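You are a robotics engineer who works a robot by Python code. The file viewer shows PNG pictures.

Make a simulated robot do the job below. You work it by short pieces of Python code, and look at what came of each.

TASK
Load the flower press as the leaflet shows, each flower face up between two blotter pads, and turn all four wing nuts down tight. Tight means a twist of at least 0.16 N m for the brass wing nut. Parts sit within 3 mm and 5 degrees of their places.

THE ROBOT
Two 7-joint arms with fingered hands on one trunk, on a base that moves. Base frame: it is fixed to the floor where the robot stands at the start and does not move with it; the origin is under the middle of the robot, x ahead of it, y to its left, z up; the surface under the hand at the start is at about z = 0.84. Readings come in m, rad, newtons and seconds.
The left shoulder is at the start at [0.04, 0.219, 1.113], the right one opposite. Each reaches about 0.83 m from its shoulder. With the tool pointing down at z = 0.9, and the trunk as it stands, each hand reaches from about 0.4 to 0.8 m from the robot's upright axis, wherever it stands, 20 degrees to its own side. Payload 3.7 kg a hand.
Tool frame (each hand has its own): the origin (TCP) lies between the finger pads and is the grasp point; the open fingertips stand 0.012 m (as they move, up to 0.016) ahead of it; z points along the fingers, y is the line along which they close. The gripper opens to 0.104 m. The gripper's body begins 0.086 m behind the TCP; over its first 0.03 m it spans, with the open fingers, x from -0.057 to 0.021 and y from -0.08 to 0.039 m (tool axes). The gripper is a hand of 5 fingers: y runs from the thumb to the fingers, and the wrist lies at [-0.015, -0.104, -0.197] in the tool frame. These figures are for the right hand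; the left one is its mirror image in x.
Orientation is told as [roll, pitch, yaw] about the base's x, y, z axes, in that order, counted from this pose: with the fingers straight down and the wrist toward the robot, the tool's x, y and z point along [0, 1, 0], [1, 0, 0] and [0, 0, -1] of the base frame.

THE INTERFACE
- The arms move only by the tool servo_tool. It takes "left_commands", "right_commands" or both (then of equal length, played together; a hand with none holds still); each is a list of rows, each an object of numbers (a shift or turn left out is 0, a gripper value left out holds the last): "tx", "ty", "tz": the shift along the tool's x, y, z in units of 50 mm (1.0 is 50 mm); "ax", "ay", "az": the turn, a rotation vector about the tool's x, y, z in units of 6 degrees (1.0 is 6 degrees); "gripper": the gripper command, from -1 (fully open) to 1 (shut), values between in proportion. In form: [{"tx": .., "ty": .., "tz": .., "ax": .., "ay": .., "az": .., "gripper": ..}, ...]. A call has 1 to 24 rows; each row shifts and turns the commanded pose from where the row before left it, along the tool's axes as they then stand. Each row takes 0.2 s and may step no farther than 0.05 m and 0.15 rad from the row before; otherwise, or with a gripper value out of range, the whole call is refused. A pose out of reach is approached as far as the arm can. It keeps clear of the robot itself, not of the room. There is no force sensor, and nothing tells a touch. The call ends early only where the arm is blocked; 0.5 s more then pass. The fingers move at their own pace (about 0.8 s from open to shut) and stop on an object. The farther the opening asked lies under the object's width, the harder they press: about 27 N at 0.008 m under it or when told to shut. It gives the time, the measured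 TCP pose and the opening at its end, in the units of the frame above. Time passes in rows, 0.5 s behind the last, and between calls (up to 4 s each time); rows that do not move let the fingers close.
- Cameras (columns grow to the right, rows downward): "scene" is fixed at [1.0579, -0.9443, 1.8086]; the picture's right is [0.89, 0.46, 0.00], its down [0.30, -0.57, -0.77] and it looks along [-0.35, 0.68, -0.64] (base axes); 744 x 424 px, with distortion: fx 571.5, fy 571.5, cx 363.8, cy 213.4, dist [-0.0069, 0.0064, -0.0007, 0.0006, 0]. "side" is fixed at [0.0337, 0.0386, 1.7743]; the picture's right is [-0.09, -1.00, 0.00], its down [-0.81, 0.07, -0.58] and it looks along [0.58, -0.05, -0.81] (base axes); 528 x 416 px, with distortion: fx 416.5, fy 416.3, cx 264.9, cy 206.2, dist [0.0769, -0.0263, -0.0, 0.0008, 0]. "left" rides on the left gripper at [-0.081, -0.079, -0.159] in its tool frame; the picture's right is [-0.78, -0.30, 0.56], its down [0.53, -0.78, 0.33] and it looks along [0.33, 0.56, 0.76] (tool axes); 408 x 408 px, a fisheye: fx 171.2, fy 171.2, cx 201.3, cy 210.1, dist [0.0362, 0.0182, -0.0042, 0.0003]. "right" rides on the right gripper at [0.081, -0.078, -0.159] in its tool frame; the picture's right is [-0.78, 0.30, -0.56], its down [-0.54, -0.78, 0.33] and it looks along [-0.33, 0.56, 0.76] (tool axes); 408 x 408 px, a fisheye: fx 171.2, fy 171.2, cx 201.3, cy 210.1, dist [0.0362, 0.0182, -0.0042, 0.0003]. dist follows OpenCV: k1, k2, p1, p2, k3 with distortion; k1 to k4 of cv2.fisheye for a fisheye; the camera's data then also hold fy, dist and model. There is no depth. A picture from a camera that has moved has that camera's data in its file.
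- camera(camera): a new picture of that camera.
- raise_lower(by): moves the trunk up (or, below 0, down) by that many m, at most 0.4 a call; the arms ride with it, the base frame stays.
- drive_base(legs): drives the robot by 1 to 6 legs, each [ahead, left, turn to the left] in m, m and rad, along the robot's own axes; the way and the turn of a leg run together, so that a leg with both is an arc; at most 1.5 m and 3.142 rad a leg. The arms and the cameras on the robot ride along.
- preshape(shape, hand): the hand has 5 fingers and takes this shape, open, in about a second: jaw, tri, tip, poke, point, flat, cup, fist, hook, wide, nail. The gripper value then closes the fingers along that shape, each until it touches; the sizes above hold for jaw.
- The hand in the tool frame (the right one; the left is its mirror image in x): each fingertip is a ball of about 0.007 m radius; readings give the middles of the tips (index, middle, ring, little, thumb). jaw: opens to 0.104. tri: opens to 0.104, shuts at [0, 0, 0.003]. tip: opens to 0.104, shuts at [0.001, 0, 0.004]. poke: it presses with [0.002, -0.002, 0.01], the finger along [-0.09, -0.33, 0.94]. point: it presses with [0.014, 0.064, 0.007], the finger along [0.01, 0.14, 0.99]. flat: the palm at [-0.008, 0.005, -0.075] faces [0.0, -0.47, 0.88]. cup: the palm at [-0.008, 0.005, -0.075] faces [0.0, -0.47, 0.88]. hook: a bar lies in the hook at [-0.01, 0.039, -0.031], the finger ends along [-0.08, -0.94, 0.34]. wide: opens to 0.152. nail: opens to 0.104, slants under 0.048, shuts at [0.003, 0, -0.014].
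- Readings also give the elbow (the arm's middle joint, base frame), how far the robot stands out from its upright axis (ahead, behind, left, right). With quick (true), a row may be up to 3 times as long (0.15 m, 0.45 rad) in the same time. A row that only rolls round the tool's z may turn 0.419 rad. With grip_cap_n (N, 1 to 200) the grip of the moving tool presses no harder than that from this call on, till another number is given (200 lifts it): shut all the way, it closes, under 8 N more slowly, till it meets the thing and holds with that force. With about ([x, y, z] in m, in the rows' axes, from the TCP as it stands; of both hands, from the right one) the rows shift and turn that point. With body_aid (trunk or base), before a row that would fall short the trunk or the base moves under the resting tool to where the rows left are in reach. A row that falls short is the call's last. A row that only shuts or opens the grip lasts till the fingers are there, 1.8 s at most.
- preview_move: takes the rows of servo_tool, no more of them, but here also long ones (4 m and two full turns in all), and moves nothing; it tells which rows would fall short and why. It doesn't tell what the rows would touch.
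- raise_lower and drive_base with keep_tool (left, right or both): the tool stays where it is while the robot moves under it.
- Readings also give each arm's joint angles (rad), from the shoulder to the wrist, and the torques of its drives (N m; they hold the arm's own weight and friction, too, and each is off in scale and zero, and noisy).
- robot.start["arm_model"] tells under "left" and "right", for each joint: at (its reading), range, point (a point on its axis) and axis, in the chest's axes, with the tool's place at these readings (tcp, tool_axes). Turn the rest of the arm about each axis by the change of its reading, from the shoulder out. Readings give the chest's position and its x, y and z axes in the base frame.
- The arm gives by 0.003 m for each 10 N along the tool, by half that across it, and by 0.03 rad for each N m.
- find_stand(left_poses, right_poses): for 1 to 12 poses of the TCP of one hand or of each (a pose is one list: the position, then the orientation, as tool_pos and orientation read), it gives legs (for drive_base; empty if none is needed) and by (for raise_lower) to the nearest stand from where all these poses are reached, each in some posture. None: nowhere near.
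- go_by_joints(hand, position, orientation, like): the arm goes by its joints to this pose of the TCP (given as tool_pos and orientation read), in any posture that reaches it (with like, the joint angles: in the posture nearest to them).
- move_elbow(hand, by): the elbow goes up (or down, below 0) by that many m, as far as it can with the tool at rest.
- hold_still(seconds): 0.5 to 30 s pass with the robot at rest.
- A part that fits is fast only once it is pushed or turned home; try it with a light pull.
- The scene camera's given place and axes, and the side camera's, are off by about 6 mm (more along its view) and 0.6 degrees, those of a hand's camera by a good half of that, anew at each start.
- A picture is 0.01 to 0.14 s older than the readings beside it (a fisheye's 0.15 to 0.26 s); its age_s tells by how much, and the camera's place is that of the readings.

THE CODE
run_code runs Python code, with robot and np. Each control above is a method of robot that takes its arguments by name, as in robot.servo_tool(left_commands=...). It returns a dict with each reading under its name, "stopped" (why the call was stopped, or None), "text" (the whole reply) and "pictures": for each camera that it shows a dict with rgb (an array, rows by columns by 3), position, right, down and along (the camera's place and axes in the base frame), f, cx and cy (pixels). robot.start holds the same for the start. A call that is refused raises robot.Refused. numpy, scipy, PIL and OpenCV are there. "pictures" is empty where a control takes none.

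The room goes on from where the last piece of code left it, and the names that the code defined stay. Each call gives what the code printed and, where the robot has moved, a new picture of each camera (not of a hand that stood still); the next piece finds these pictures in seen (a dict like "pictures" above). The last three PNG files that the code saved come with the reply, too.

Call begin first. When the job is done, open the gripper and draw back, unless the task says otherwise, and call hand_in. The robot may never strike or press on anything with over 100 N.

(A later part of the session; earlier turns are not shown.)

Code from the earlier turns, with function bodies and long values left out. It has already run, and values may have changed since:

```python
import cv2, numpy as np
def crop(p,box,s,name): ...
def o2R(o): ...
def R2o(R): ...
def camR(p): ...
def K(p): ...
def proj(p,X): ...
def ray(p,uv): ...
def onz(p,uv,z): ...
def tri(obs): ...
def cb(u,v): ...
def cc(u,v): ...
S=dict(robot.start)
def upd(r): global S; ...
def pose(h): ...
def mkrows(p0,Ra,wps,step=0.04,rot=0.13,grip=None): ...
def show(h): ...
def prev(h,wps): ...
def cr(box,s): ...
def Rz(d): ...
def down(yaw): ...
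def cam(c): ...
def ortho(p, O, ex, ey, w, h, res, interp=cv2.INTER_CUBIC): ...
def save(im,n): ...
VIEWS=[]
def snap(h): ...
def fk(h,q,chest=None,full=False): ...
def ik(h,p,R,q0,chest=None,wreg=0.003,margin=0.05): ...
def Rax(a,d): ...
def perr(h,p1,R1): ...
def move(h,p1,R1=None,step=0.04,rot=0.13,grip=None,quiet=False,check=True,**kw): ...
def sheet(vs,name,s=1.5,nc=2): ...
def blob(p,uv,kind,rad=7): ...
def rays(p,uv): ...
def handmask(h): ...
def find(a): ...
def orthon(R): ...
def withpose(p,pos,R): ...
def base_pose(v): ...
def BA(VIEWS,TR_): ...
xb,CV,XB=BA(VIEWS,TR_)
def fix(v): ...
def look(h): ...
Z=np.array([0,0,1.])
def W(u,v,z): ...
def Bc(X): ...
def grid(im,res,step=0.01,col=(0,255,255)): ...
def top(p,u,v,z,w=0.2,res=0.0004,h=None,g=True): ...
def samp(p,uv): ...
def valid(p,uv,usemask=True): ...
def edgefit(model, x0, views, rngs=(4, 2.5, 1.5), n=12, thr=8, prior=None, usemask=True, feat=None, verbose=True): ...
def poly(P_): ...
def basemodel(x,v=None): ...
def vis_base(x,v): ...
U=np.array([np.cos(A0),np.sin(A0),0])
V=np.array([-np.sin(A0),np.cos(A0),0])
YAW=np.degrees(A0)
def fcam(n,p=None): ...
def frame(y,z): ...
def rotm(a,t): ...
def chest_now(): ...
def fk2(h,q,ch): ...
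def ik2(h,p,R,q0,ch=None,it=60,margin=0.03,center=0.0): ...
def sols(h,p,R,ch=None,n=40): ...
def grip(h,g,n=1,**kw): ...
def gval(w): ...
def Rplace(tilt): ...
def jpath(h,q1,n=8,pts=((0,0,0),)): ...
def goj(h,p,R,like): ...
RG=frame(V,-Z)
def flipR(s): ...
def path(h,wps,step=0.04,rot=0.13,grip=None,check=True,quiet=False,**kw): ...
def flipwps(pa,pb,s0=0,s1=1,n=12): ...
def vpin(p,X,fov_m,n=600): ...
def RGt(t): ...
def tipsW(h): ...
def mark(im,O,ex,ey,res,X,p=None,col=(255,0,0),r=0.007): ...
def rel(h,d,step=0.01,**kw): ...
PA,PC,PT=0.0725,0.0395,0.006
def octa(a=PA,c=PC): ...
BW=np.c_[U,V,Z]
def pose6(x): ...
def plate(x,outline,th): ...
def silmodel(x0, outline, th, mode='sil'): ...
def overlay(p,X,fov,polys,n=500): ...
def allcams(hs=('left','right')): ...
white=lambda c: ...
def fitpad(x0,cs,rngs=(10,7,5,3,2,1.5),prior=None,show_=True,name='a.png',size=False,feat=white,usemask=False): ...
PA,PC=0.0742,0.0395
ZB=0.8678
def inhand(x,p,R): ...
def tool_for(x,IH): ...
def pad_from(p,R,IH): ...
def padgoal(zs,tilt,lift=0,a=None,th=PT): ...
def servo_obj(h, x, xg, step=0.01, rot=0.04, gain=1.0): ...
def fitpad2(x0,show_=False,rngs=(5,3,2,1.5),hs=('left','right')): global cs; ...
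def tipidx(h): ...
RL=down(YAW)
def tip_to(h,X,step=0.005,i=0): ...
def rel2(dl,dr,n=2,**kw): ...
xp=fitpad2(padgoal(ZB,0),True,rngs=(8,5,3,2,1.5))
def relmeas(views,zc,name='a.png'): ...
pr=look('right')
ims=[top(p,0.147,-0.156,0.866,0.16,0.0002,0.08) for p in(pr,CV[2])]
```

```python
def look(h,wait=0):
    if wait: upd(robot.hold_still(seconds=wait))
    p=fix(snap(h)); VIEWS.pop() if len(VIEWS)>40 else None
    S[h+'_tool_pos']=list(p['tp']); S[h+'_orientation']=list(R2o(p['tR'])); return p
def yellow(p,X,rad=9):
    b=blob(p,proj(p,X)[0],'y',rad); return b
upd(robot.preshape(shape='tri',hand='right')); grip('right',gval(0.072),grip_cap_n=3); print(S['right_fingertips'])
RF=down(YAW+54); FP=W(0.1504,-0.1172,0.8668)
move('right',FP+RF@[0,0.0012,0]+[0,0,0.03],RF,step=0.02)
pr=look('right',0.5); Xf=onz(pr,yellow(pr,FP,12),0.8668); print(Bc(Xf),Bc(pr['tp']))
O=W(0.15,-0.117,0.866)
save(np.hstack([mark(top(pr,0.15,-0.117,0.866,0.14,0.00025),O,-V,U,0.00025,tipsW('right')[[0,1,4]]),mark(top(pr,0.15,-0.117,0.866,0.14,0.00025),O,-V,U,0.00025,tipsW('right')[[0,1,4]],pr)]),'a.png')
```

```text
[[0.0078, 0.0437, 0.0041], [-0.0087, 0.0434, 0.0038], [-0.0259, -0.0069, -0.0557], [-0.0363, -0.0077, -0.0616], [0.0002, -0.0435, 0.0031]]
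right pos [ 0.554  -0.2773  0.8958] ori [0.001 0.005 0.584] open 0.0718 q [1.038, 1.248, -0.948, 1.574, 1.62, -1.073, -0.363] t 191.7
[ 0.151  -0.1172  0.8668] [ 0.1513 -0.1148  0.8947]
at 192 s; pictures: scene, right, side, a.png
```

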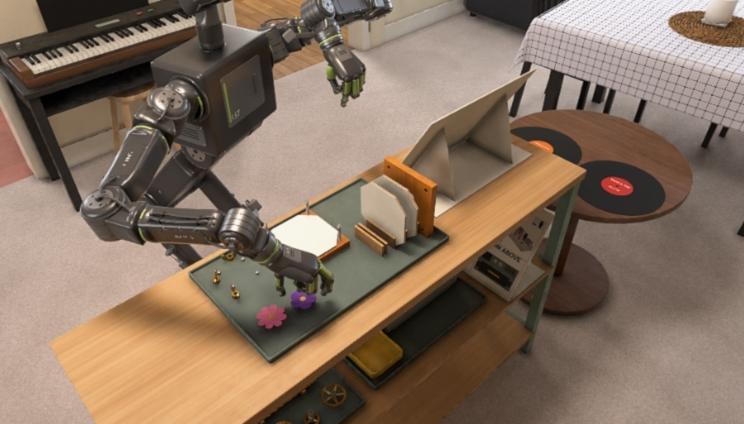

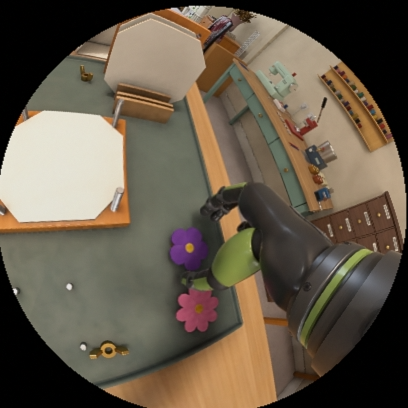

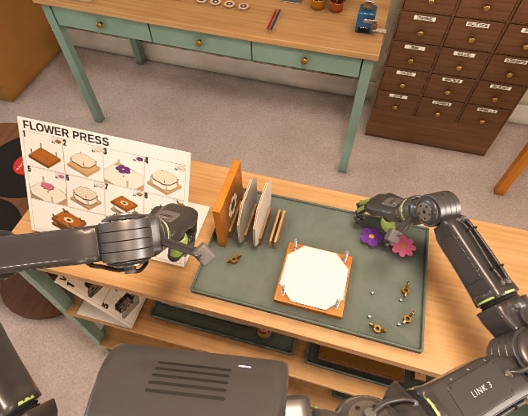

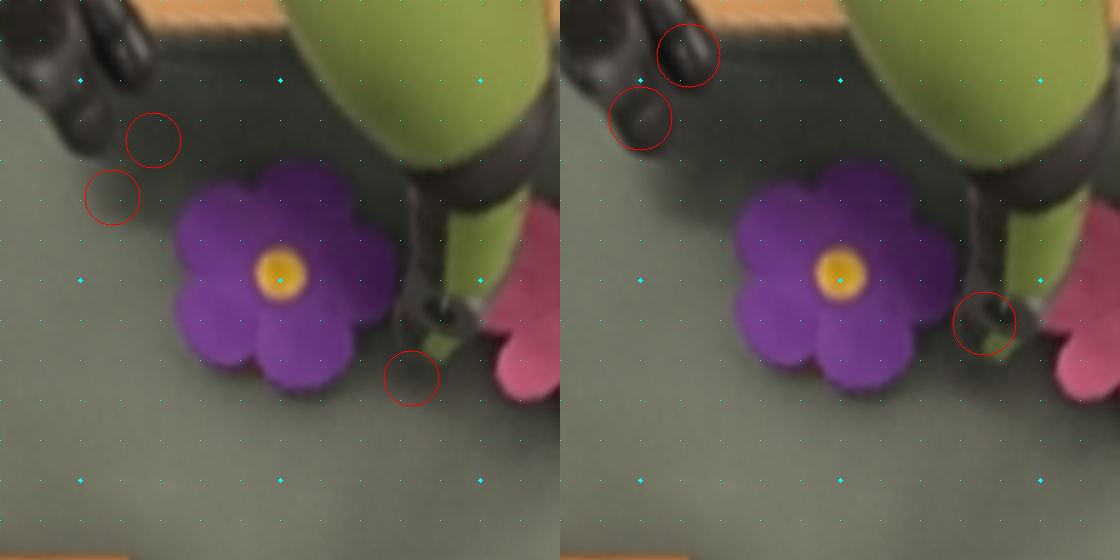

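```python
move('right',np.r_[Xf[:2],0.8703]+RF@[0,0.0014,0],RF,step=0.008)
pr=look('right',0.5); print(Bc(onz(pr,yellow(pr,FP,12),0.8668)),Bc(tipsW('right'))[[0,1,4]])
im1=vpin(pr,FP,0.12,500)
grip('right',1,1,grip_cap_n=3); grip('right',1,5); print(S['right_opening'],S['right_fingertips'])
pr=look('right'); im2=vpin(pr,FP,0.12,500)
save(np.hstack([im1,im2]),'a.png')
```

```text
right pos [ 0.5561 -0.2787  0.8709] ori [-0.001 -0.005  0.592] open 0.0718 q [0.984, 1.243, -0.955, 1.552, 1.63, -1.011, -0.408] t 193.4
[ 0.1513 -0.1166  0.8668] [[ 0.1725 -0.0759  0.8674]
 [ 0.1866 -0.086   0.8672]
 [ 0.1277 -0.1511  0.868 ]]
0.0484 [[0.0078, 0.0303, 0.0037], [-0.0083, 0.0292, 0.0044], [-0.025, -0.0059, -0.0608], [-0.0357, -0.0076, -0.0654], [0.0001, -0.0342, 0.0024]]
at 196 s; pictures: scene, right, side, a.png
```

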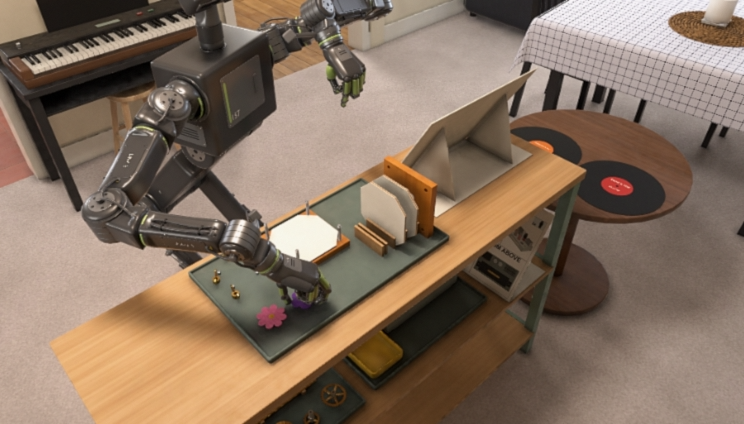

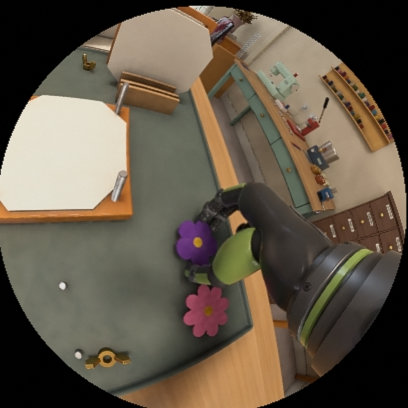

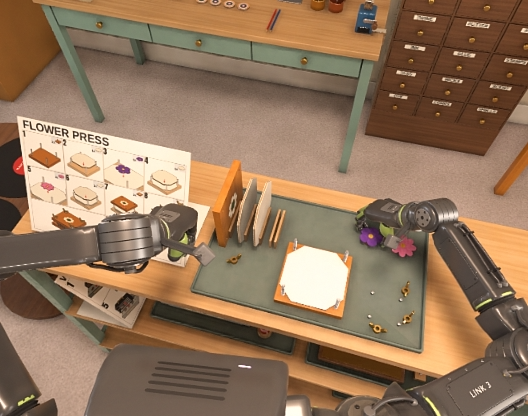

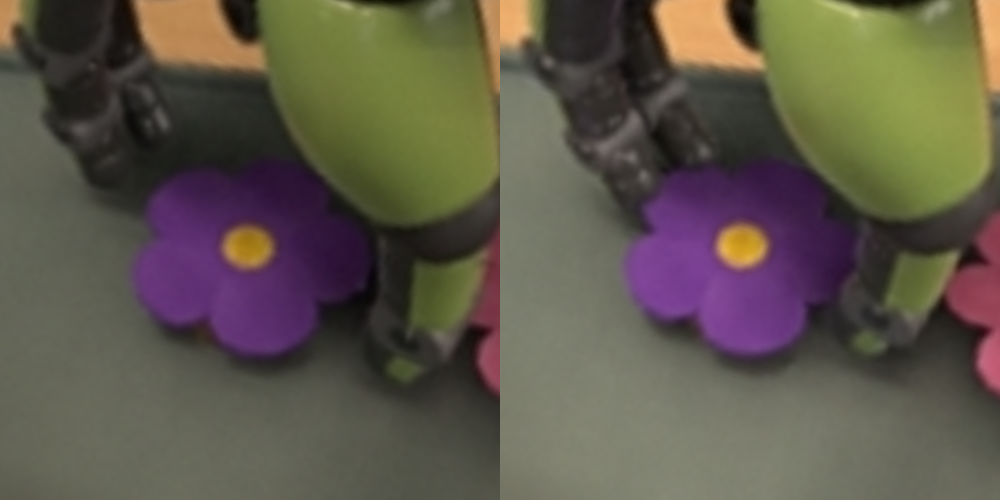

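```python
def inT(p,X): return p['tR'].T@(np.array(X)-p['tp'])
b0=yellow(pr,FP,12); print(b0); FT=inT(pr,onz(pr,b0,0.8668)); print(FT)
rel('right',[0,0,0.012],0.004); pr=look('right'); print(yellow(pr,pr['tp']+pr['tR']@FT,12),S['right_opening'])
rel('right',[0,0,0.06],0.012); pr=look('right'); print(yellow(pr,pr['tp']+pr['tR']@FT,12),S['right_opening'])
save(vpin(pr,pr['tp'],0.12,500),'a.png')
```

```text
[197.2777 241.842 ]
[ 0.0021 -0.0003  0.0046]
[197.2692 241.8333] 0.0484
[197.2272 241.8322] 0.0484
at 199 s; pictures: scene, right, side, a.png
```

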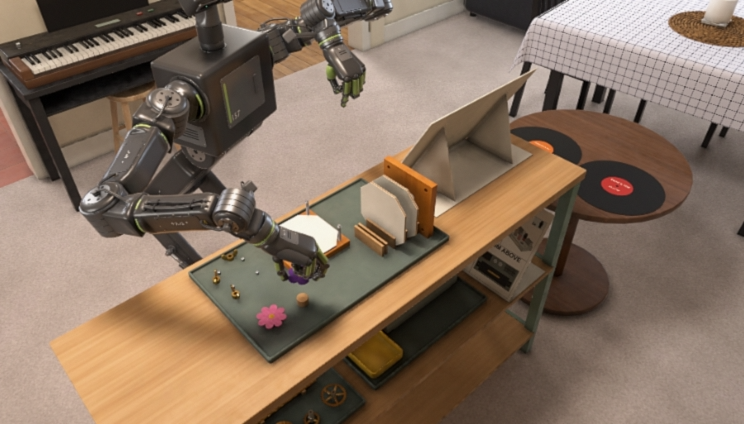

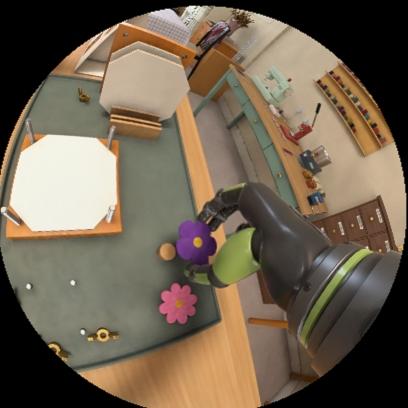

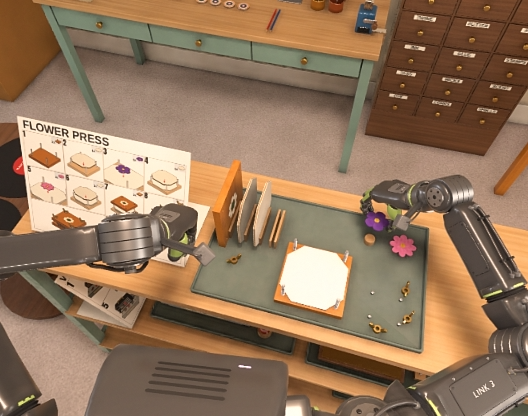

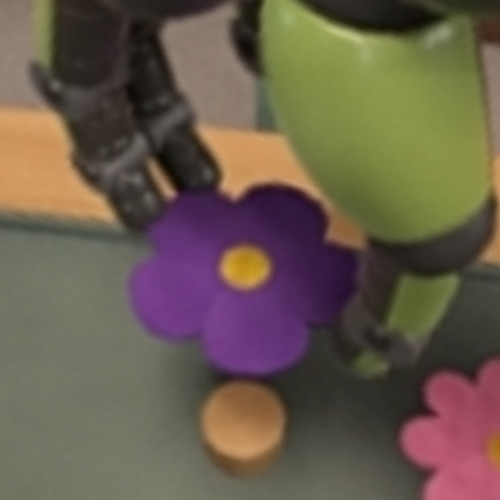

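```python
PADS=[np.array([-0.0005,0.0001,ZB+PT/2,0,0,0])]
def pad_offset(p,xpad):
    # where this picture puts the pad, minus where it is: the picture's own error
    x=edgefit(lambda x,v:poly(plate(x,octa(PA+0.0004,PC),PT)[0]),xpad,[p],rngs=(4,2.5,1.5),feat=white,thr=12,prior=[.003,.003,.0015,.002,.002,.02],verbose=False)
    return x-xpad
def flower_goal(ztip): return W(0,0,ztip)
move('right',W(0,0,0.945)-RF@FT,RF,step=0.025,quiet=True)
for z in(0.90,0.886):
    move('right',W(0,0,z)-RF@FT,RF,step=0.01,quiet=True)
    pr=look('right',0.5); d=pad_offset(pr,PADS[-1]); Xf=Bc(pr['tp']+pr['tR']@FT); print('err',(d[:3]*1000).round(1),'flower',((Xf-d[:3])*1000).round(1),yellow(pr,pr['tp']+pr['tR']@FT,12))
save(top(pr,0,0,0.8738,0.2,0.0003),'a.png')
```

```text
err [ 0.3 -0.7 -0. ] flower [  0.7   0.9 901.5] [197.2131 241.7875]
err [ 0.   0.2 -0.9] flower [ -0.9   0.  886.7] [197.2076 241.7852]
at 204 s; pictures: scene, right, side, a.png
```

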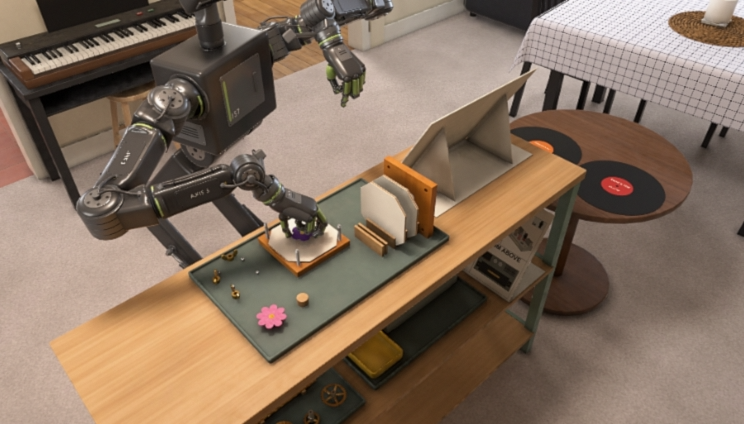

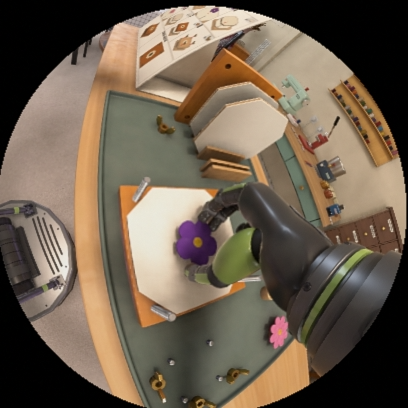

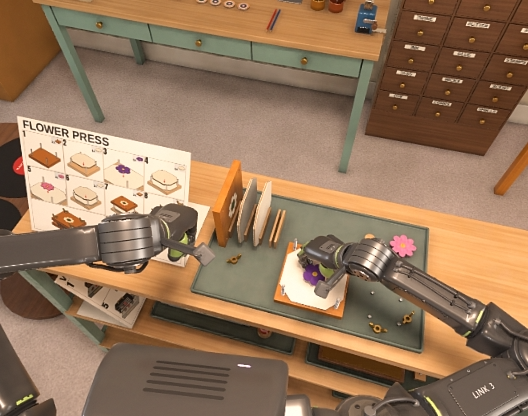

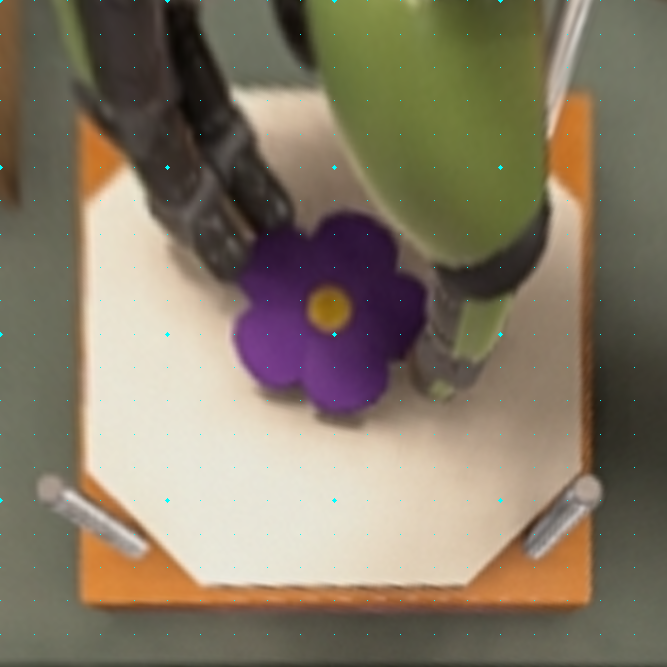

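```python
rel('right',0.0008*U-0.0052*Z,0.002)
pr=look('right',0.5); d=pad_offset(pr,PADS[-1]); Xf=Bc(pr['tp']+pr['tR']@FT); print('err',(d[:3]*1000).round(1),'flower',((Xf-d[:3])*1000).round(1),yellow(pr,pr['tp']+pr['tR']@FT,12))
grip('right',gval(0.062),1); grip('right',gval(0.07),1); print(S['right_opening'])
rel('right',[0,0,0.02],0.005); rel('right',[0,0,0.05],0.02)
def flowerpos(zt,views,xpad):
    obs=[]
    for p in views:
        b=blob(p,proj(p,W(0,0,zt))[0],'y',10 if 'h' in p else 5); d=pad_offset(p,xpad); q=dict(p); q['position']=p['position']-BW@d[:3]
        if b is None: print('no blob'); continue
        print(p.get('h','fixed'),(Bc(onz(q,b,zt))*1000).round(1),'pad err',(d[:3]*1000).round(1)); obs.append((q,b))
    if len(obs)>1: print('tri',(Bc(tri(obs)[0])*1000).round(1))
move('right',W(0.07,-0.12,0.99),RF,quiet=True)
pr=look('right',0.5); cs=[pr,fcam('side'),fcam('scene')]; flowerpos(0.8775,cs,PADS[-1])
save(top(pr,0,0,0.877,0.2,0.0003),'a.png')
```

```text
err [ 0.6 -0.1 -0.2] flower [  0.6   0.3 881.1] [197.2153 241.7768]
0.0701
right [ -0.6  -0.6 877.5] pad err [ 0.4 -1.  -0.6]
fixed [ -1.3   0.4 877.5] pad err [-1.1 -0.   2.3]
fixed [  0.1  -1.8 877.5] pad err [ 4.6 -2.2  4.9]
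tri [ -0.8  -0.2 876.4]
at 211 s; pictures: scene, right, side, a.png
```

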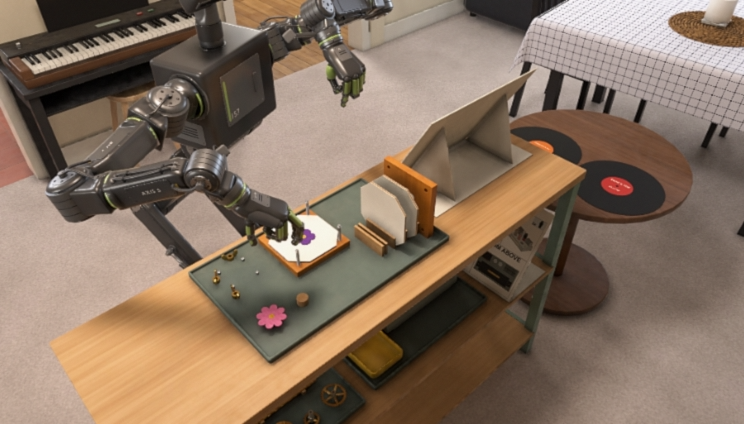

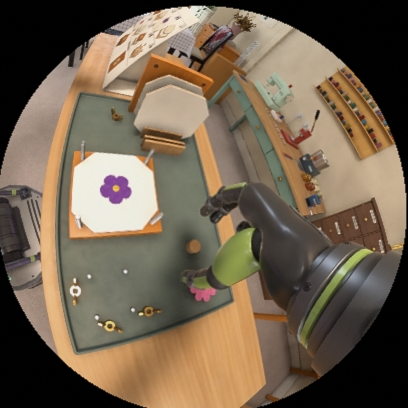

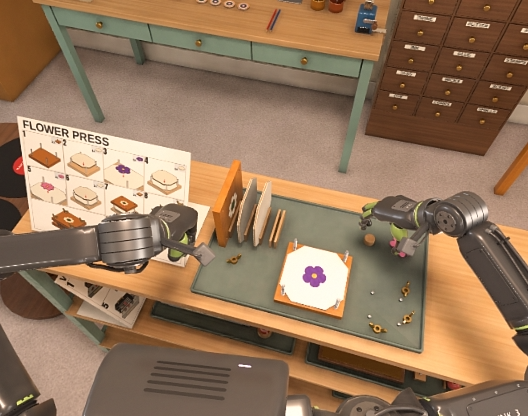

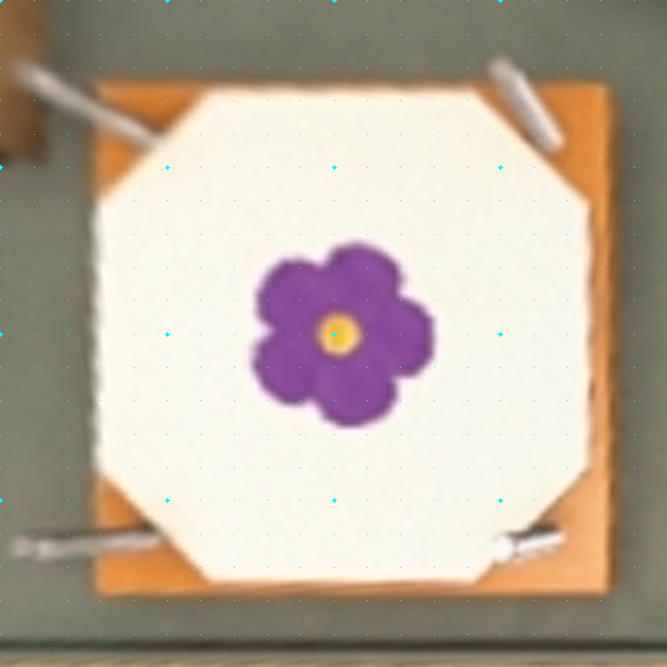

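```python
def flower_angle(p,u,v,z,n,kind):
    im=top(p,u,v,z,0.08,0.0002,g=False).astype(float)
    s=im[...,2]-im[...,1] if kind=='purple' else im[...,0]-im[...,1]
    m=(s>0.5*np.percentile(s,85)).astype(np.uint8); cnt=max(cv2.findContours(m,cv2.RETR_EXTERNAL,cv2.CHAIN_APPROX_NONE)[0],key=len); m=cv2.drawContours(m*0,[cnt],-1,1,-1)
    yy,xx=np.nonzero(m); uu=u+(200-yy)*0.0002; vv=v+(200-xx)*0.0002; zc=(uu-uu.mean())+1j*(vv-vv.mean())
    return round(uu.mean()*1000,1),round(vv.mean()*1000,1),round(np.degrees(np.angle((zc**n).sum()))/n,1)
print(flower_angle(pr,0,0,0.8762,5,'purple'),flower_angle(CV[1],0.1504,-0.1172,0.866,5,'purple'),flower_angle(CV[1],0.1443,-0.1955,0.866,8,'pink'))
upd(robot.preshape(shape='tip',hand='right')); grip('right',gval(0.016),grip_cap_n=15)
move('right',W(0.1075,0.0,1.08),RG,quiet=True)
move('right',W(0.1075,0.14,1.07),RGt(8),quiet=True)
move('right',W(0.1075,0.156,1.022),RGt(8),step=0.02)
move('left',W(-0.10,0.25,1.06),down(YAW))
pl=look('left',0.5); pr=look('right'); O=W(0.1075,0.17,1.0); print(Bc(tipsW('right'))[[0,4]])
save(np.hstack([mark(grid(ortho(pl,O,-V,Z,0.16,0.16,0.0003),0.0003),O,-V,Z,0.0003,tipsW('right')[[0,4]],pl),vpin(pr,W(0.1075,0.157,1.005),0.12,533)]),'a.png')
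```

```text
(np.float64(-0.2), np.float64(-1.5), np.float64(-21.2)) (np.float64(150.4), np.float64(-117.3), np.float64(-17.8)) (np.float64(144.4), np.float64(-195.6), np.float64(-0.0))
right pos [ 0.6075 -0.0062  1.0234] ori [-0.001 -0.139  1.22 ] open 0.0164 q [1.374, 0.606, -0.925, 1.365, 1.682, -1.367, -0.529] t 219.0
left pos [0.4482 0.1511 1.0591] ori [ 0.005  0.001 -0.349] open 0.0 q [1.874, 0.581, -1.382, 2.133, -1.777, 1.515, -1.916] t 220.6
[[0.1063 0.174  1.0211]
 [0.1064 0.1416 1.0182]]
at 221 s; pictures: scene, right, left, side, a.png
```

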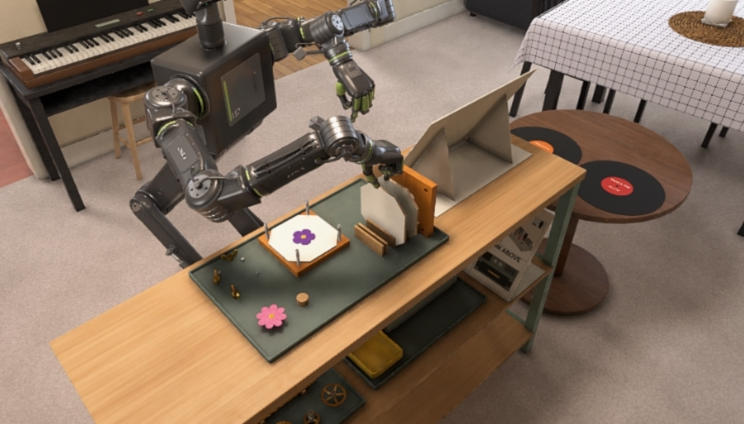

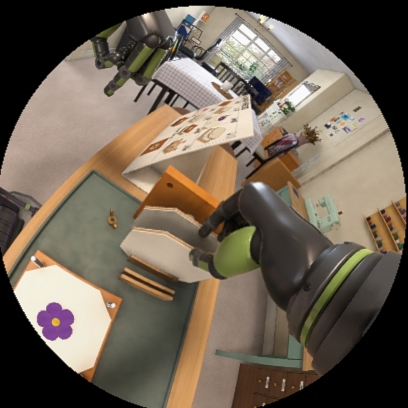

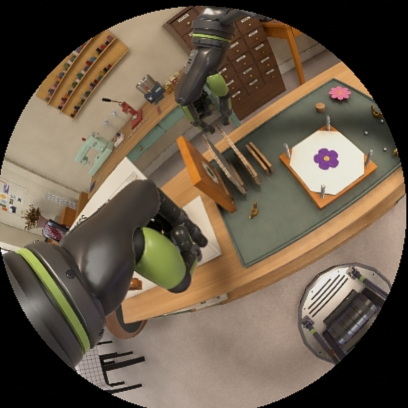

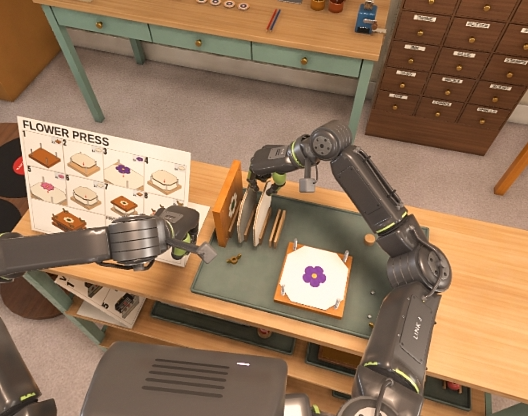

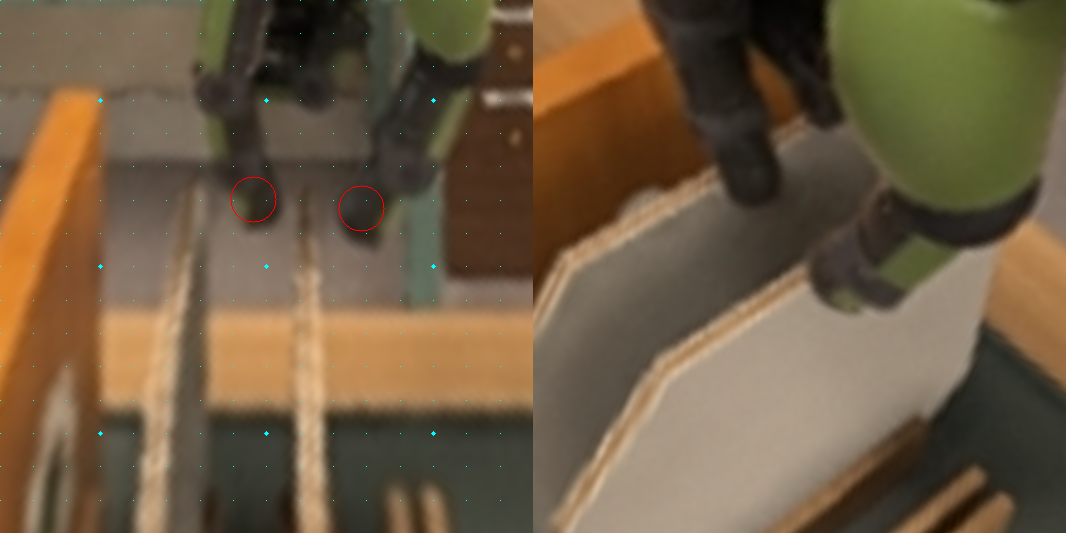

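```python
def tips2(h): return np.array(S[h+'_fingertips'])[[0,4]].ravel()
move('right',W(0.108,0.1562,0.9935),RGt(6),step=0.01,quiet=True)
move('right',W(0.108,0.157,0.9935),RGt(1),step=0.01,grip=gval(0.011),quiet=True)
grip('right',gval(0.001),2); print(S['right_opening'],tips2('right'))
ims=[]
for dz in(0.018,0.026):
    rel('right',[0,0,dz],0.006); print(S['right_opening'],tips2('right'))
    pl=look('left'); ims.append(vpin(pl,W(0.1075,0.17,0.97),0.24,500))
save(np.hstack(ims),'a.png')
```

```text
0.0073 [ 0.0011  0.0064  0.0028  0.0011 -0.0068  0.0017]
0.0073 [ 0.0013  0.0072  0.0038  0.0011 -0.0068  0.0017]
0.0073 [ 0.0013  0.0072  0.0038 -0.0005 -0.007   0.0011]
at 227 s; pictures: scene, right, side, a.png
```

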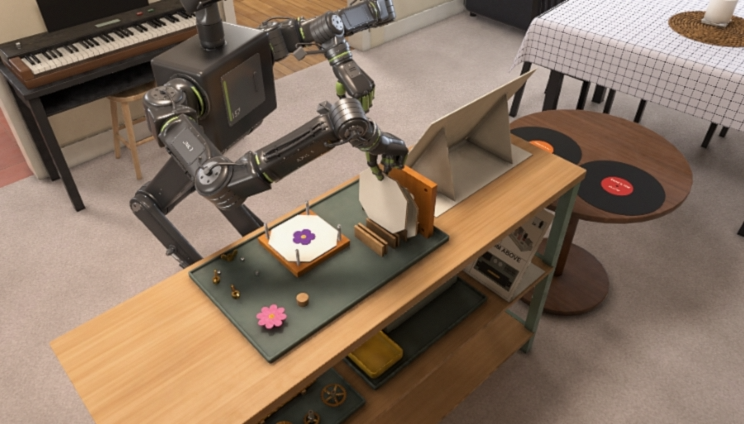

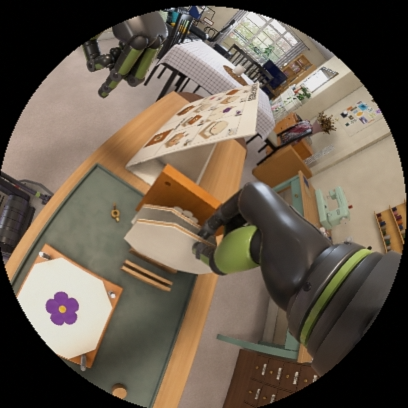

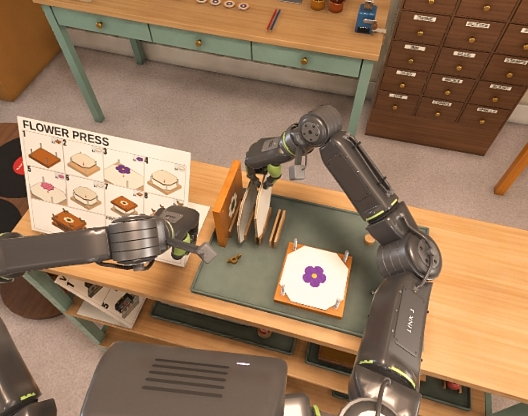

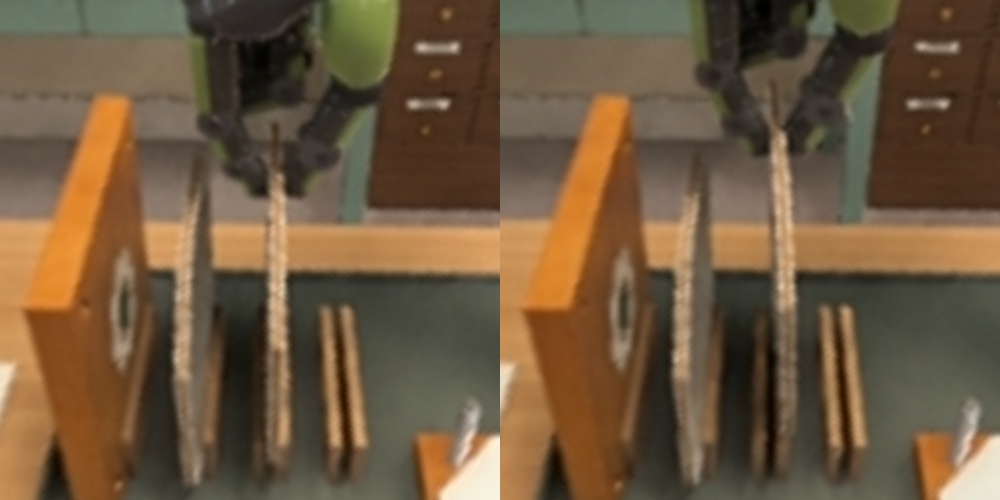

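```python
rel('right',[0,0,0.03],0.01)
move('right',W(0.1075,0.10,1.08),RG,step=0.02,quiet=True)
move('right',W(0.09,-0.04,1.10),RG,step=0.025,quiet=True); print(S['right_opening'],tips2('right'))
path('right',flipwps(W(0.09,-0.04,1.10),W(0.01,-0.08,1.0),0,1,24),rot=0.135); print(S['right_opening'],tips2('right'))
move('left',W(-0.05,0.14,1.08),down(YAW),quiet=True)
def fitpad_ms(x0,cs_,show_=True):
    best=None
    def m(x,v): return poly(plate(x,octa(PA,PC),PT)[0])
    x=edgefit(m,x0,cs_,rngs=(16,12,9,7,5,3,2,1.5),feat=white,thr=12,usemask=True,verbose=False)
    print('pad',(x[:3]*1000).round(1),np.degrees(x[3:6]).round(1))
    if show_: save(np.hstack([overlay(p,W(*x[:3]),0.22,[(plate(x,octa(PA,PC),PT)[0],(255,0,0))],400) for p in cs_]),'a.png')
    return x
cs=allcams(); xp=fitpad_ms([0.008,-0.01,1.0,0,0,0],cs)
```

```text
0.0057 [ 0.0025  0.0073  0.0031  0.0017 -0.0081  0.0022]
right pos [ 0.4343 -0.194   1.001 ] ori [-2.45   1.566  1.915] open 0.0058 q [0.962, 1.714, -1.054, 1.937, 2.498, -1.037, 1.859] t 236.0
0.0058 [ 0.0018  0.0061  0.0034  0.0017 -0.0076  0.0022]
pad [   8.4   -6.5 1000.9] [-0.4 -1.3  1.1]
at 237 s; pictures: scene, right, left, side, a.png
```

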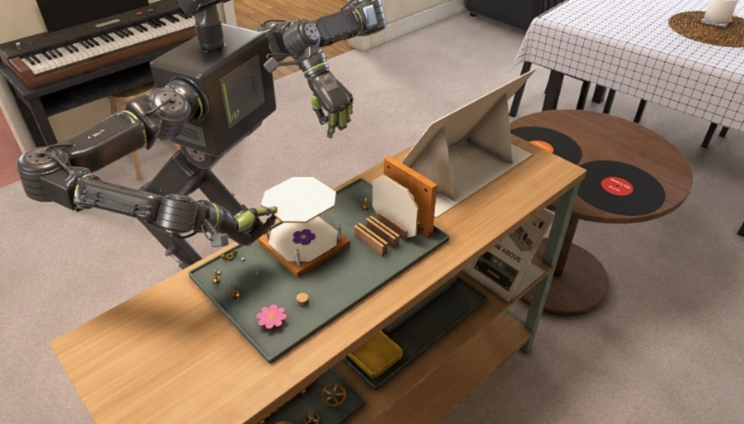

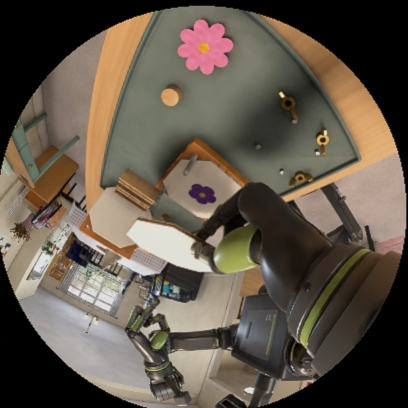

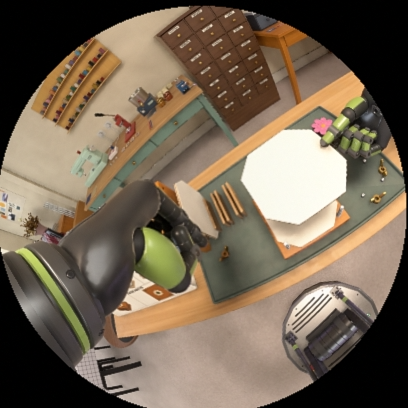

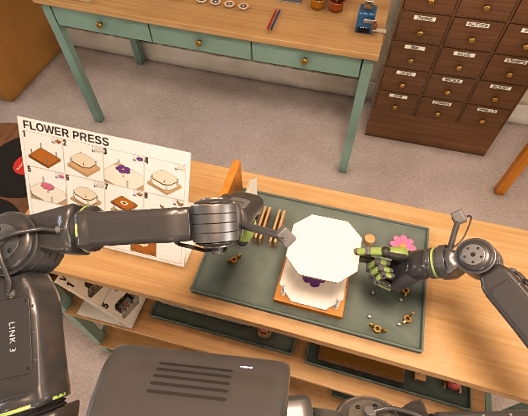

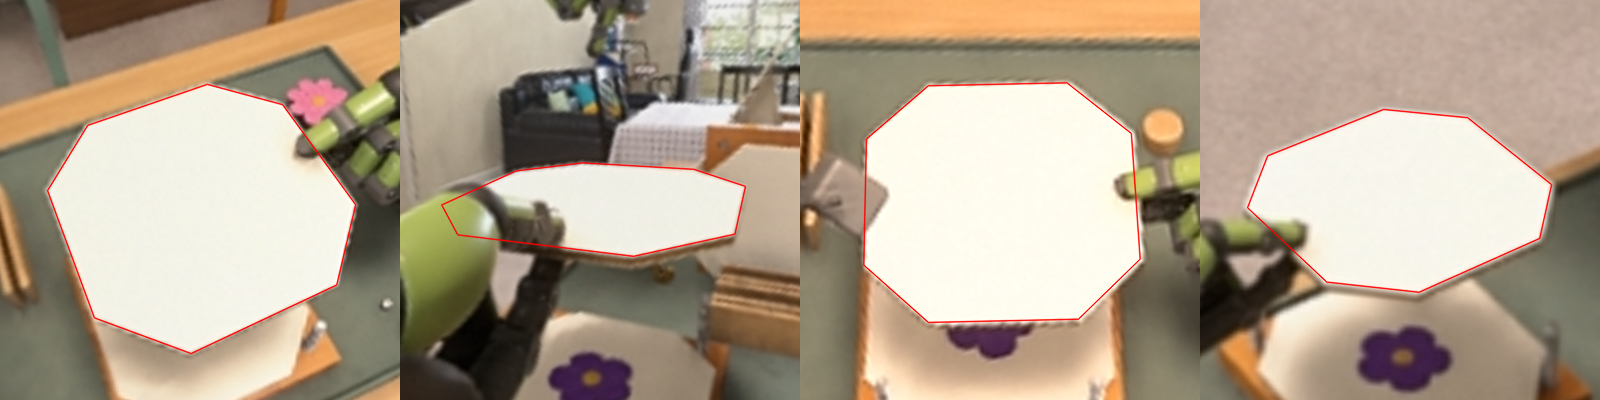

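```python
Z1=ZB+PT
xg=padgoal(Z1,9,0.05); servo_obj('right',xp,xg,step=0.015,rot=0.06)
move('left',W(0.0,0.095,1.0),down(YAW),quiet=True)
white=lambda c:np.clip(c[...,2:3],130,255)
xp=fitpad2(xg,True); print(xg*1000,tips2('right'),Bc(pose('right')[0]))
```

```text
pad [  0.7   1.7 939.1] [-9.3 -0.4 -0.1]
[   0.        1.3828  938.3705 -157.0796    0.        0.    ] [ 0.0018  0.0061  0.0034  0.0014 -0.0081  0.0024] [ 0.0003 -0.0696  0.9515]
at 240 s; pictures: scene, right, left, side, a.png
```

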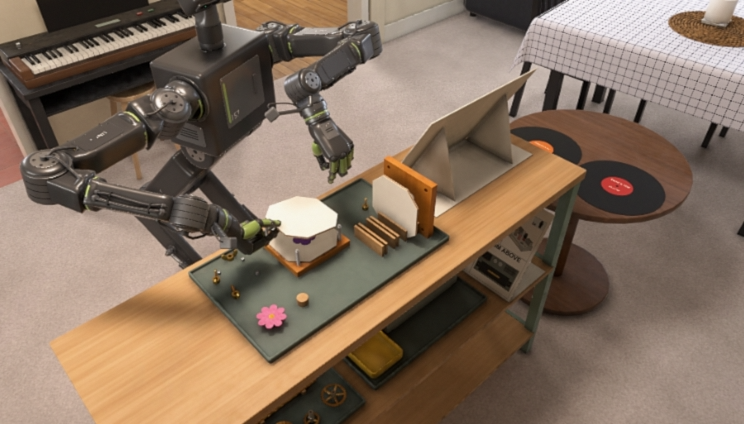

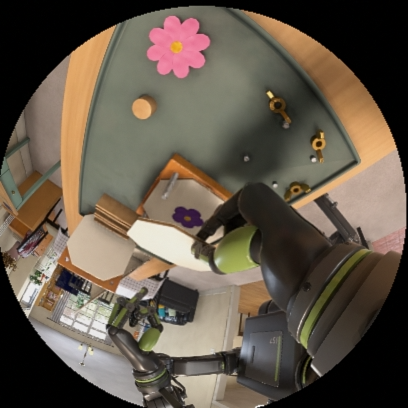

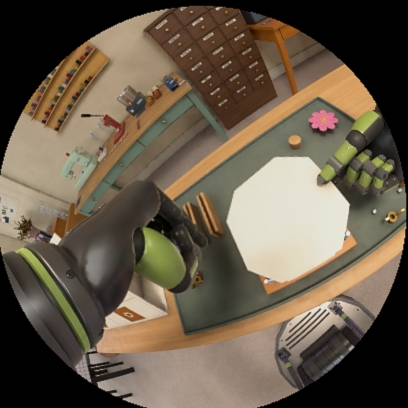

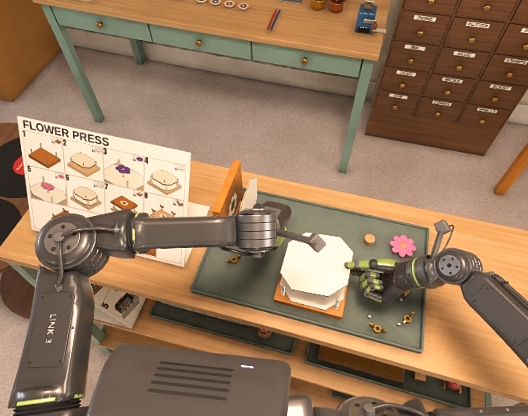

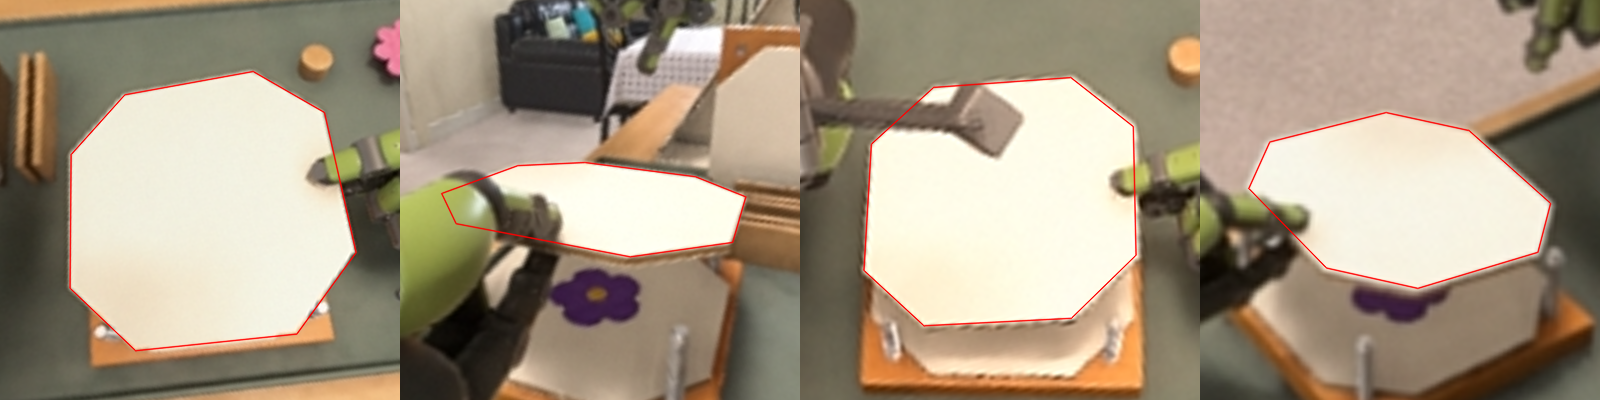

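```python
for lift in(0.02,0.004):
    xg=padgoal(Z1,9,lift); servo_obj('right',xp,xg); xp=fitpad2(xg,rngs=(3,2,1.5))
off=np.array(S['left_fingertips'][0])
move('left',W(0,0.066,0.95)-RL@off,RL,quiet=True)
move('left',W(0,0.066,0.905)-RL@off,RL,step=0.015,quiet=True); upd(robot.hold_still(seconds=0.5))
xp=fitpad2(xp,True,rngs=(3,2,1.5)); print(padgoal(Z1,9)*1000,Bc(tipsW('left'))[0],Bc(tipsW('right'))[[0,4]])
```

```text
pad [ -0.2   0.8 907. ] [-8.9  0.1 -0.3]
pad [  0.5   0.8 892.5] [-9.3 -0.2  0.4]
pad [  0.4   0.7 891.9] [-9.6 -0.3  0.3]
[   0.        1.3828  888.3705 -157.0796    0.        0.    ] [-0.0003  0.0656  0.9061] [[ 0.0033 -0.067   0.8974]
 [ 0.0033 -0.066   0.9116]]
at 244 s; pictures: scene, right, left, side, a.png
```

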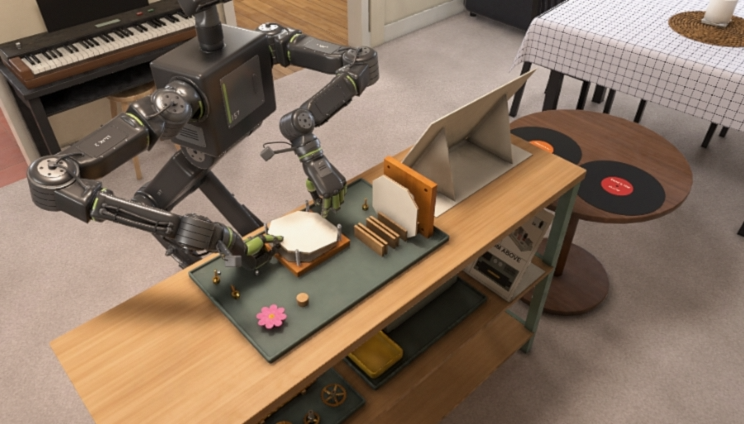

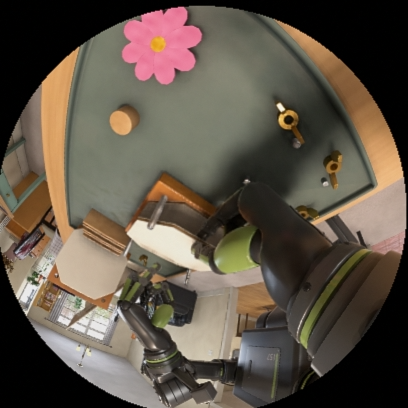

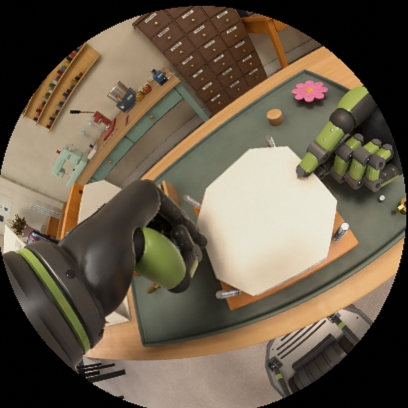

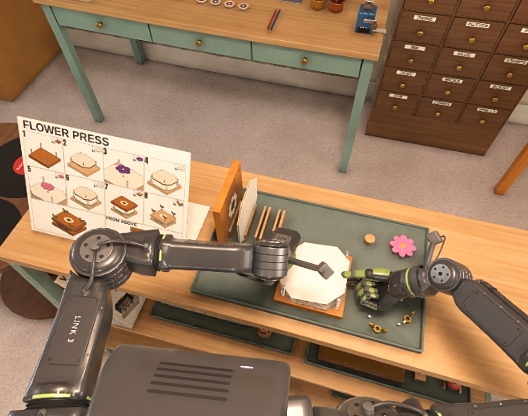

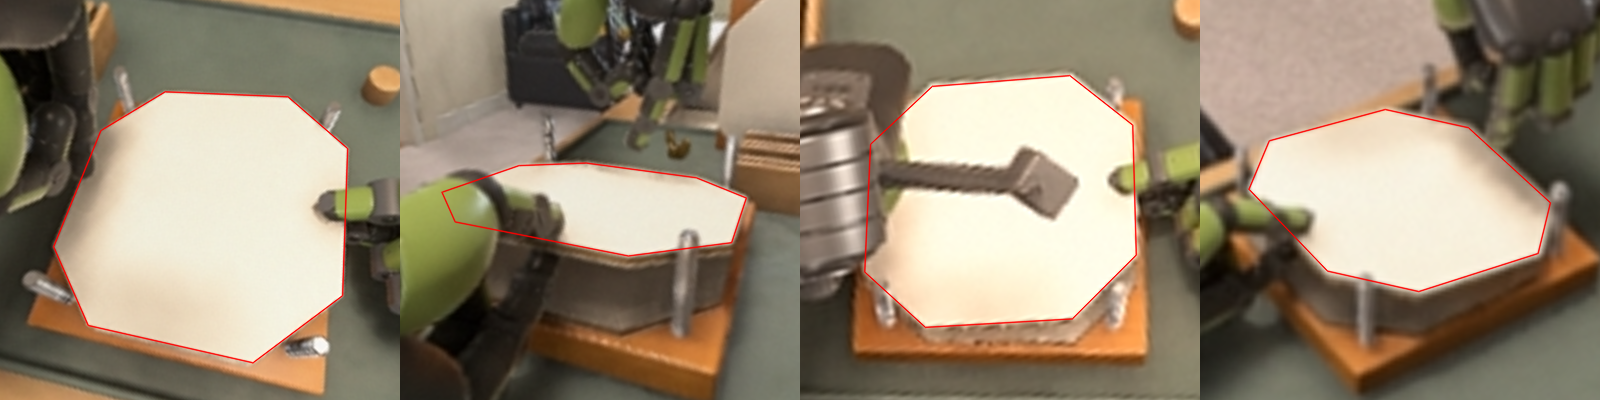

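```python
rel('right',-0.0004*U+0.001*V-0.0028*Z,0.001); xp=fitpad2(xp-[0,0,0.0028,0,0,0],rngs=(2.5,1.5))
tip_to('left',W(0,0.066,0.894)); q0=np.array(S['left_joint torques']); print(Bc(tipsW('left'))[0],q0)
dz=tipsW('left')[0][2]-0.8872
rel('left',[0,0,-dz],0.0015); print(Bc(tipsW('left'))[0],np.array(S['left_joint torques'])-q0)
xp=fitpad2(xp,True,rngs=(2.5,1.5))
```

```text
pad [ -0.8   1.4 889. ] [-9.6 -0.3  0.2]
[0.0006 0.0647 0.894 ] [15.4   0.19  8.07 -0.36 -0.69 -0.23  0.12]
[0.0004 0.064  0.8874] [-1.51  0.52 -2.04  0.38  0.05  0.14  0.07]
pad [ -0.7   0.4 888.4] [-10.2   0.1  -0.2]
at 248 s; pictures: scene, left, side, a.png
```

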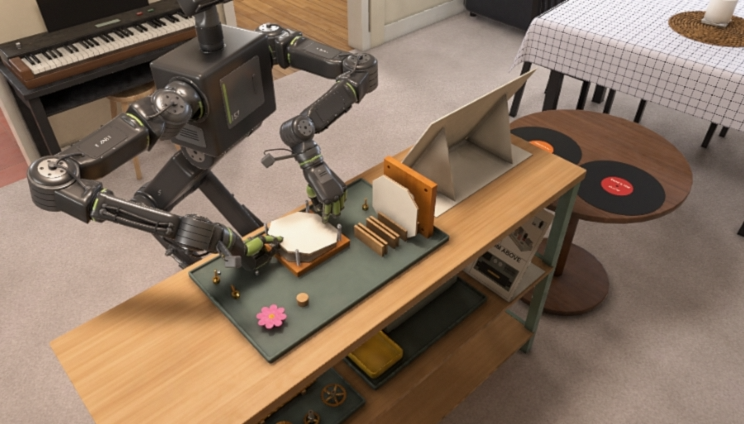

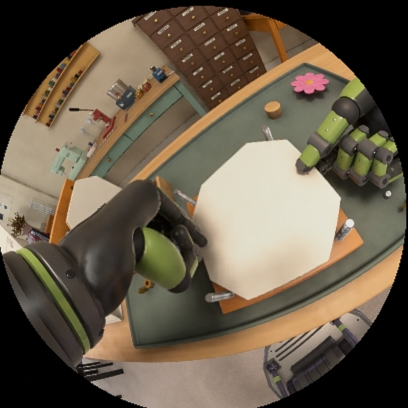

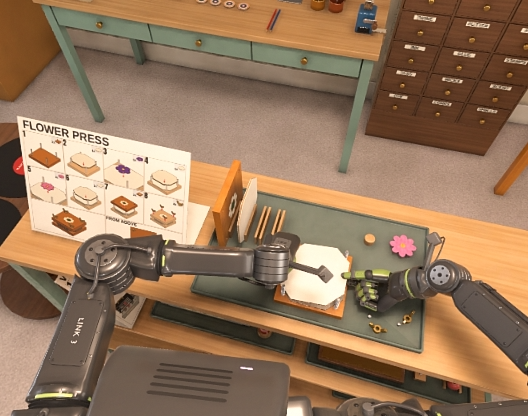

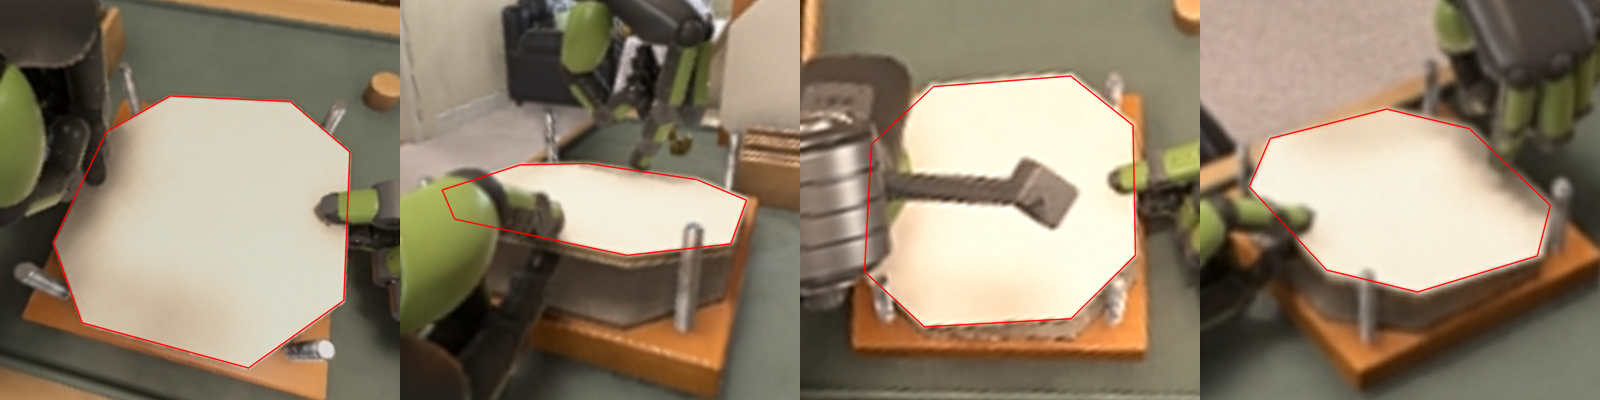

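```python
grip('right',gval(0.012),1); xp=fitpad2(xp,rngs=(3,2,1.5)); print(Bc(tipsW('right'))[[0,4]])
rel('right',-0.008*V-0.001*Z,0.0015); rel('right',-0.008*V-0.003*Z,0.0015); rel('right',-0.01*V,0.002)
xp=fitpad2(padgoal(Z1,3),rngs=(4,3,2,1.5))
rel('left',[0,0,0.008],0.001); rel('left',[0,0,0.03],0.01)
xp=fitpad2([0,0,Z1+0.0025+PT/2,0,0,0],True,rngs=(3,2,1.5))
```

```text
pad [ -0.8   1.8 886.9] [-9.4 -0.1  0.2]
[[ 0.0033 -0.0671  0.8909]
 [ 0.0018 -0.0659  0.9115]]
pad [  1.1  -2.  878.1] [-1.9  0.7  4.5]
pad [  0.9  -2.2 877.3] [-0.2 -0.2  3.4]
at 257 s; pictures: scene, right, left, side, a.png
```

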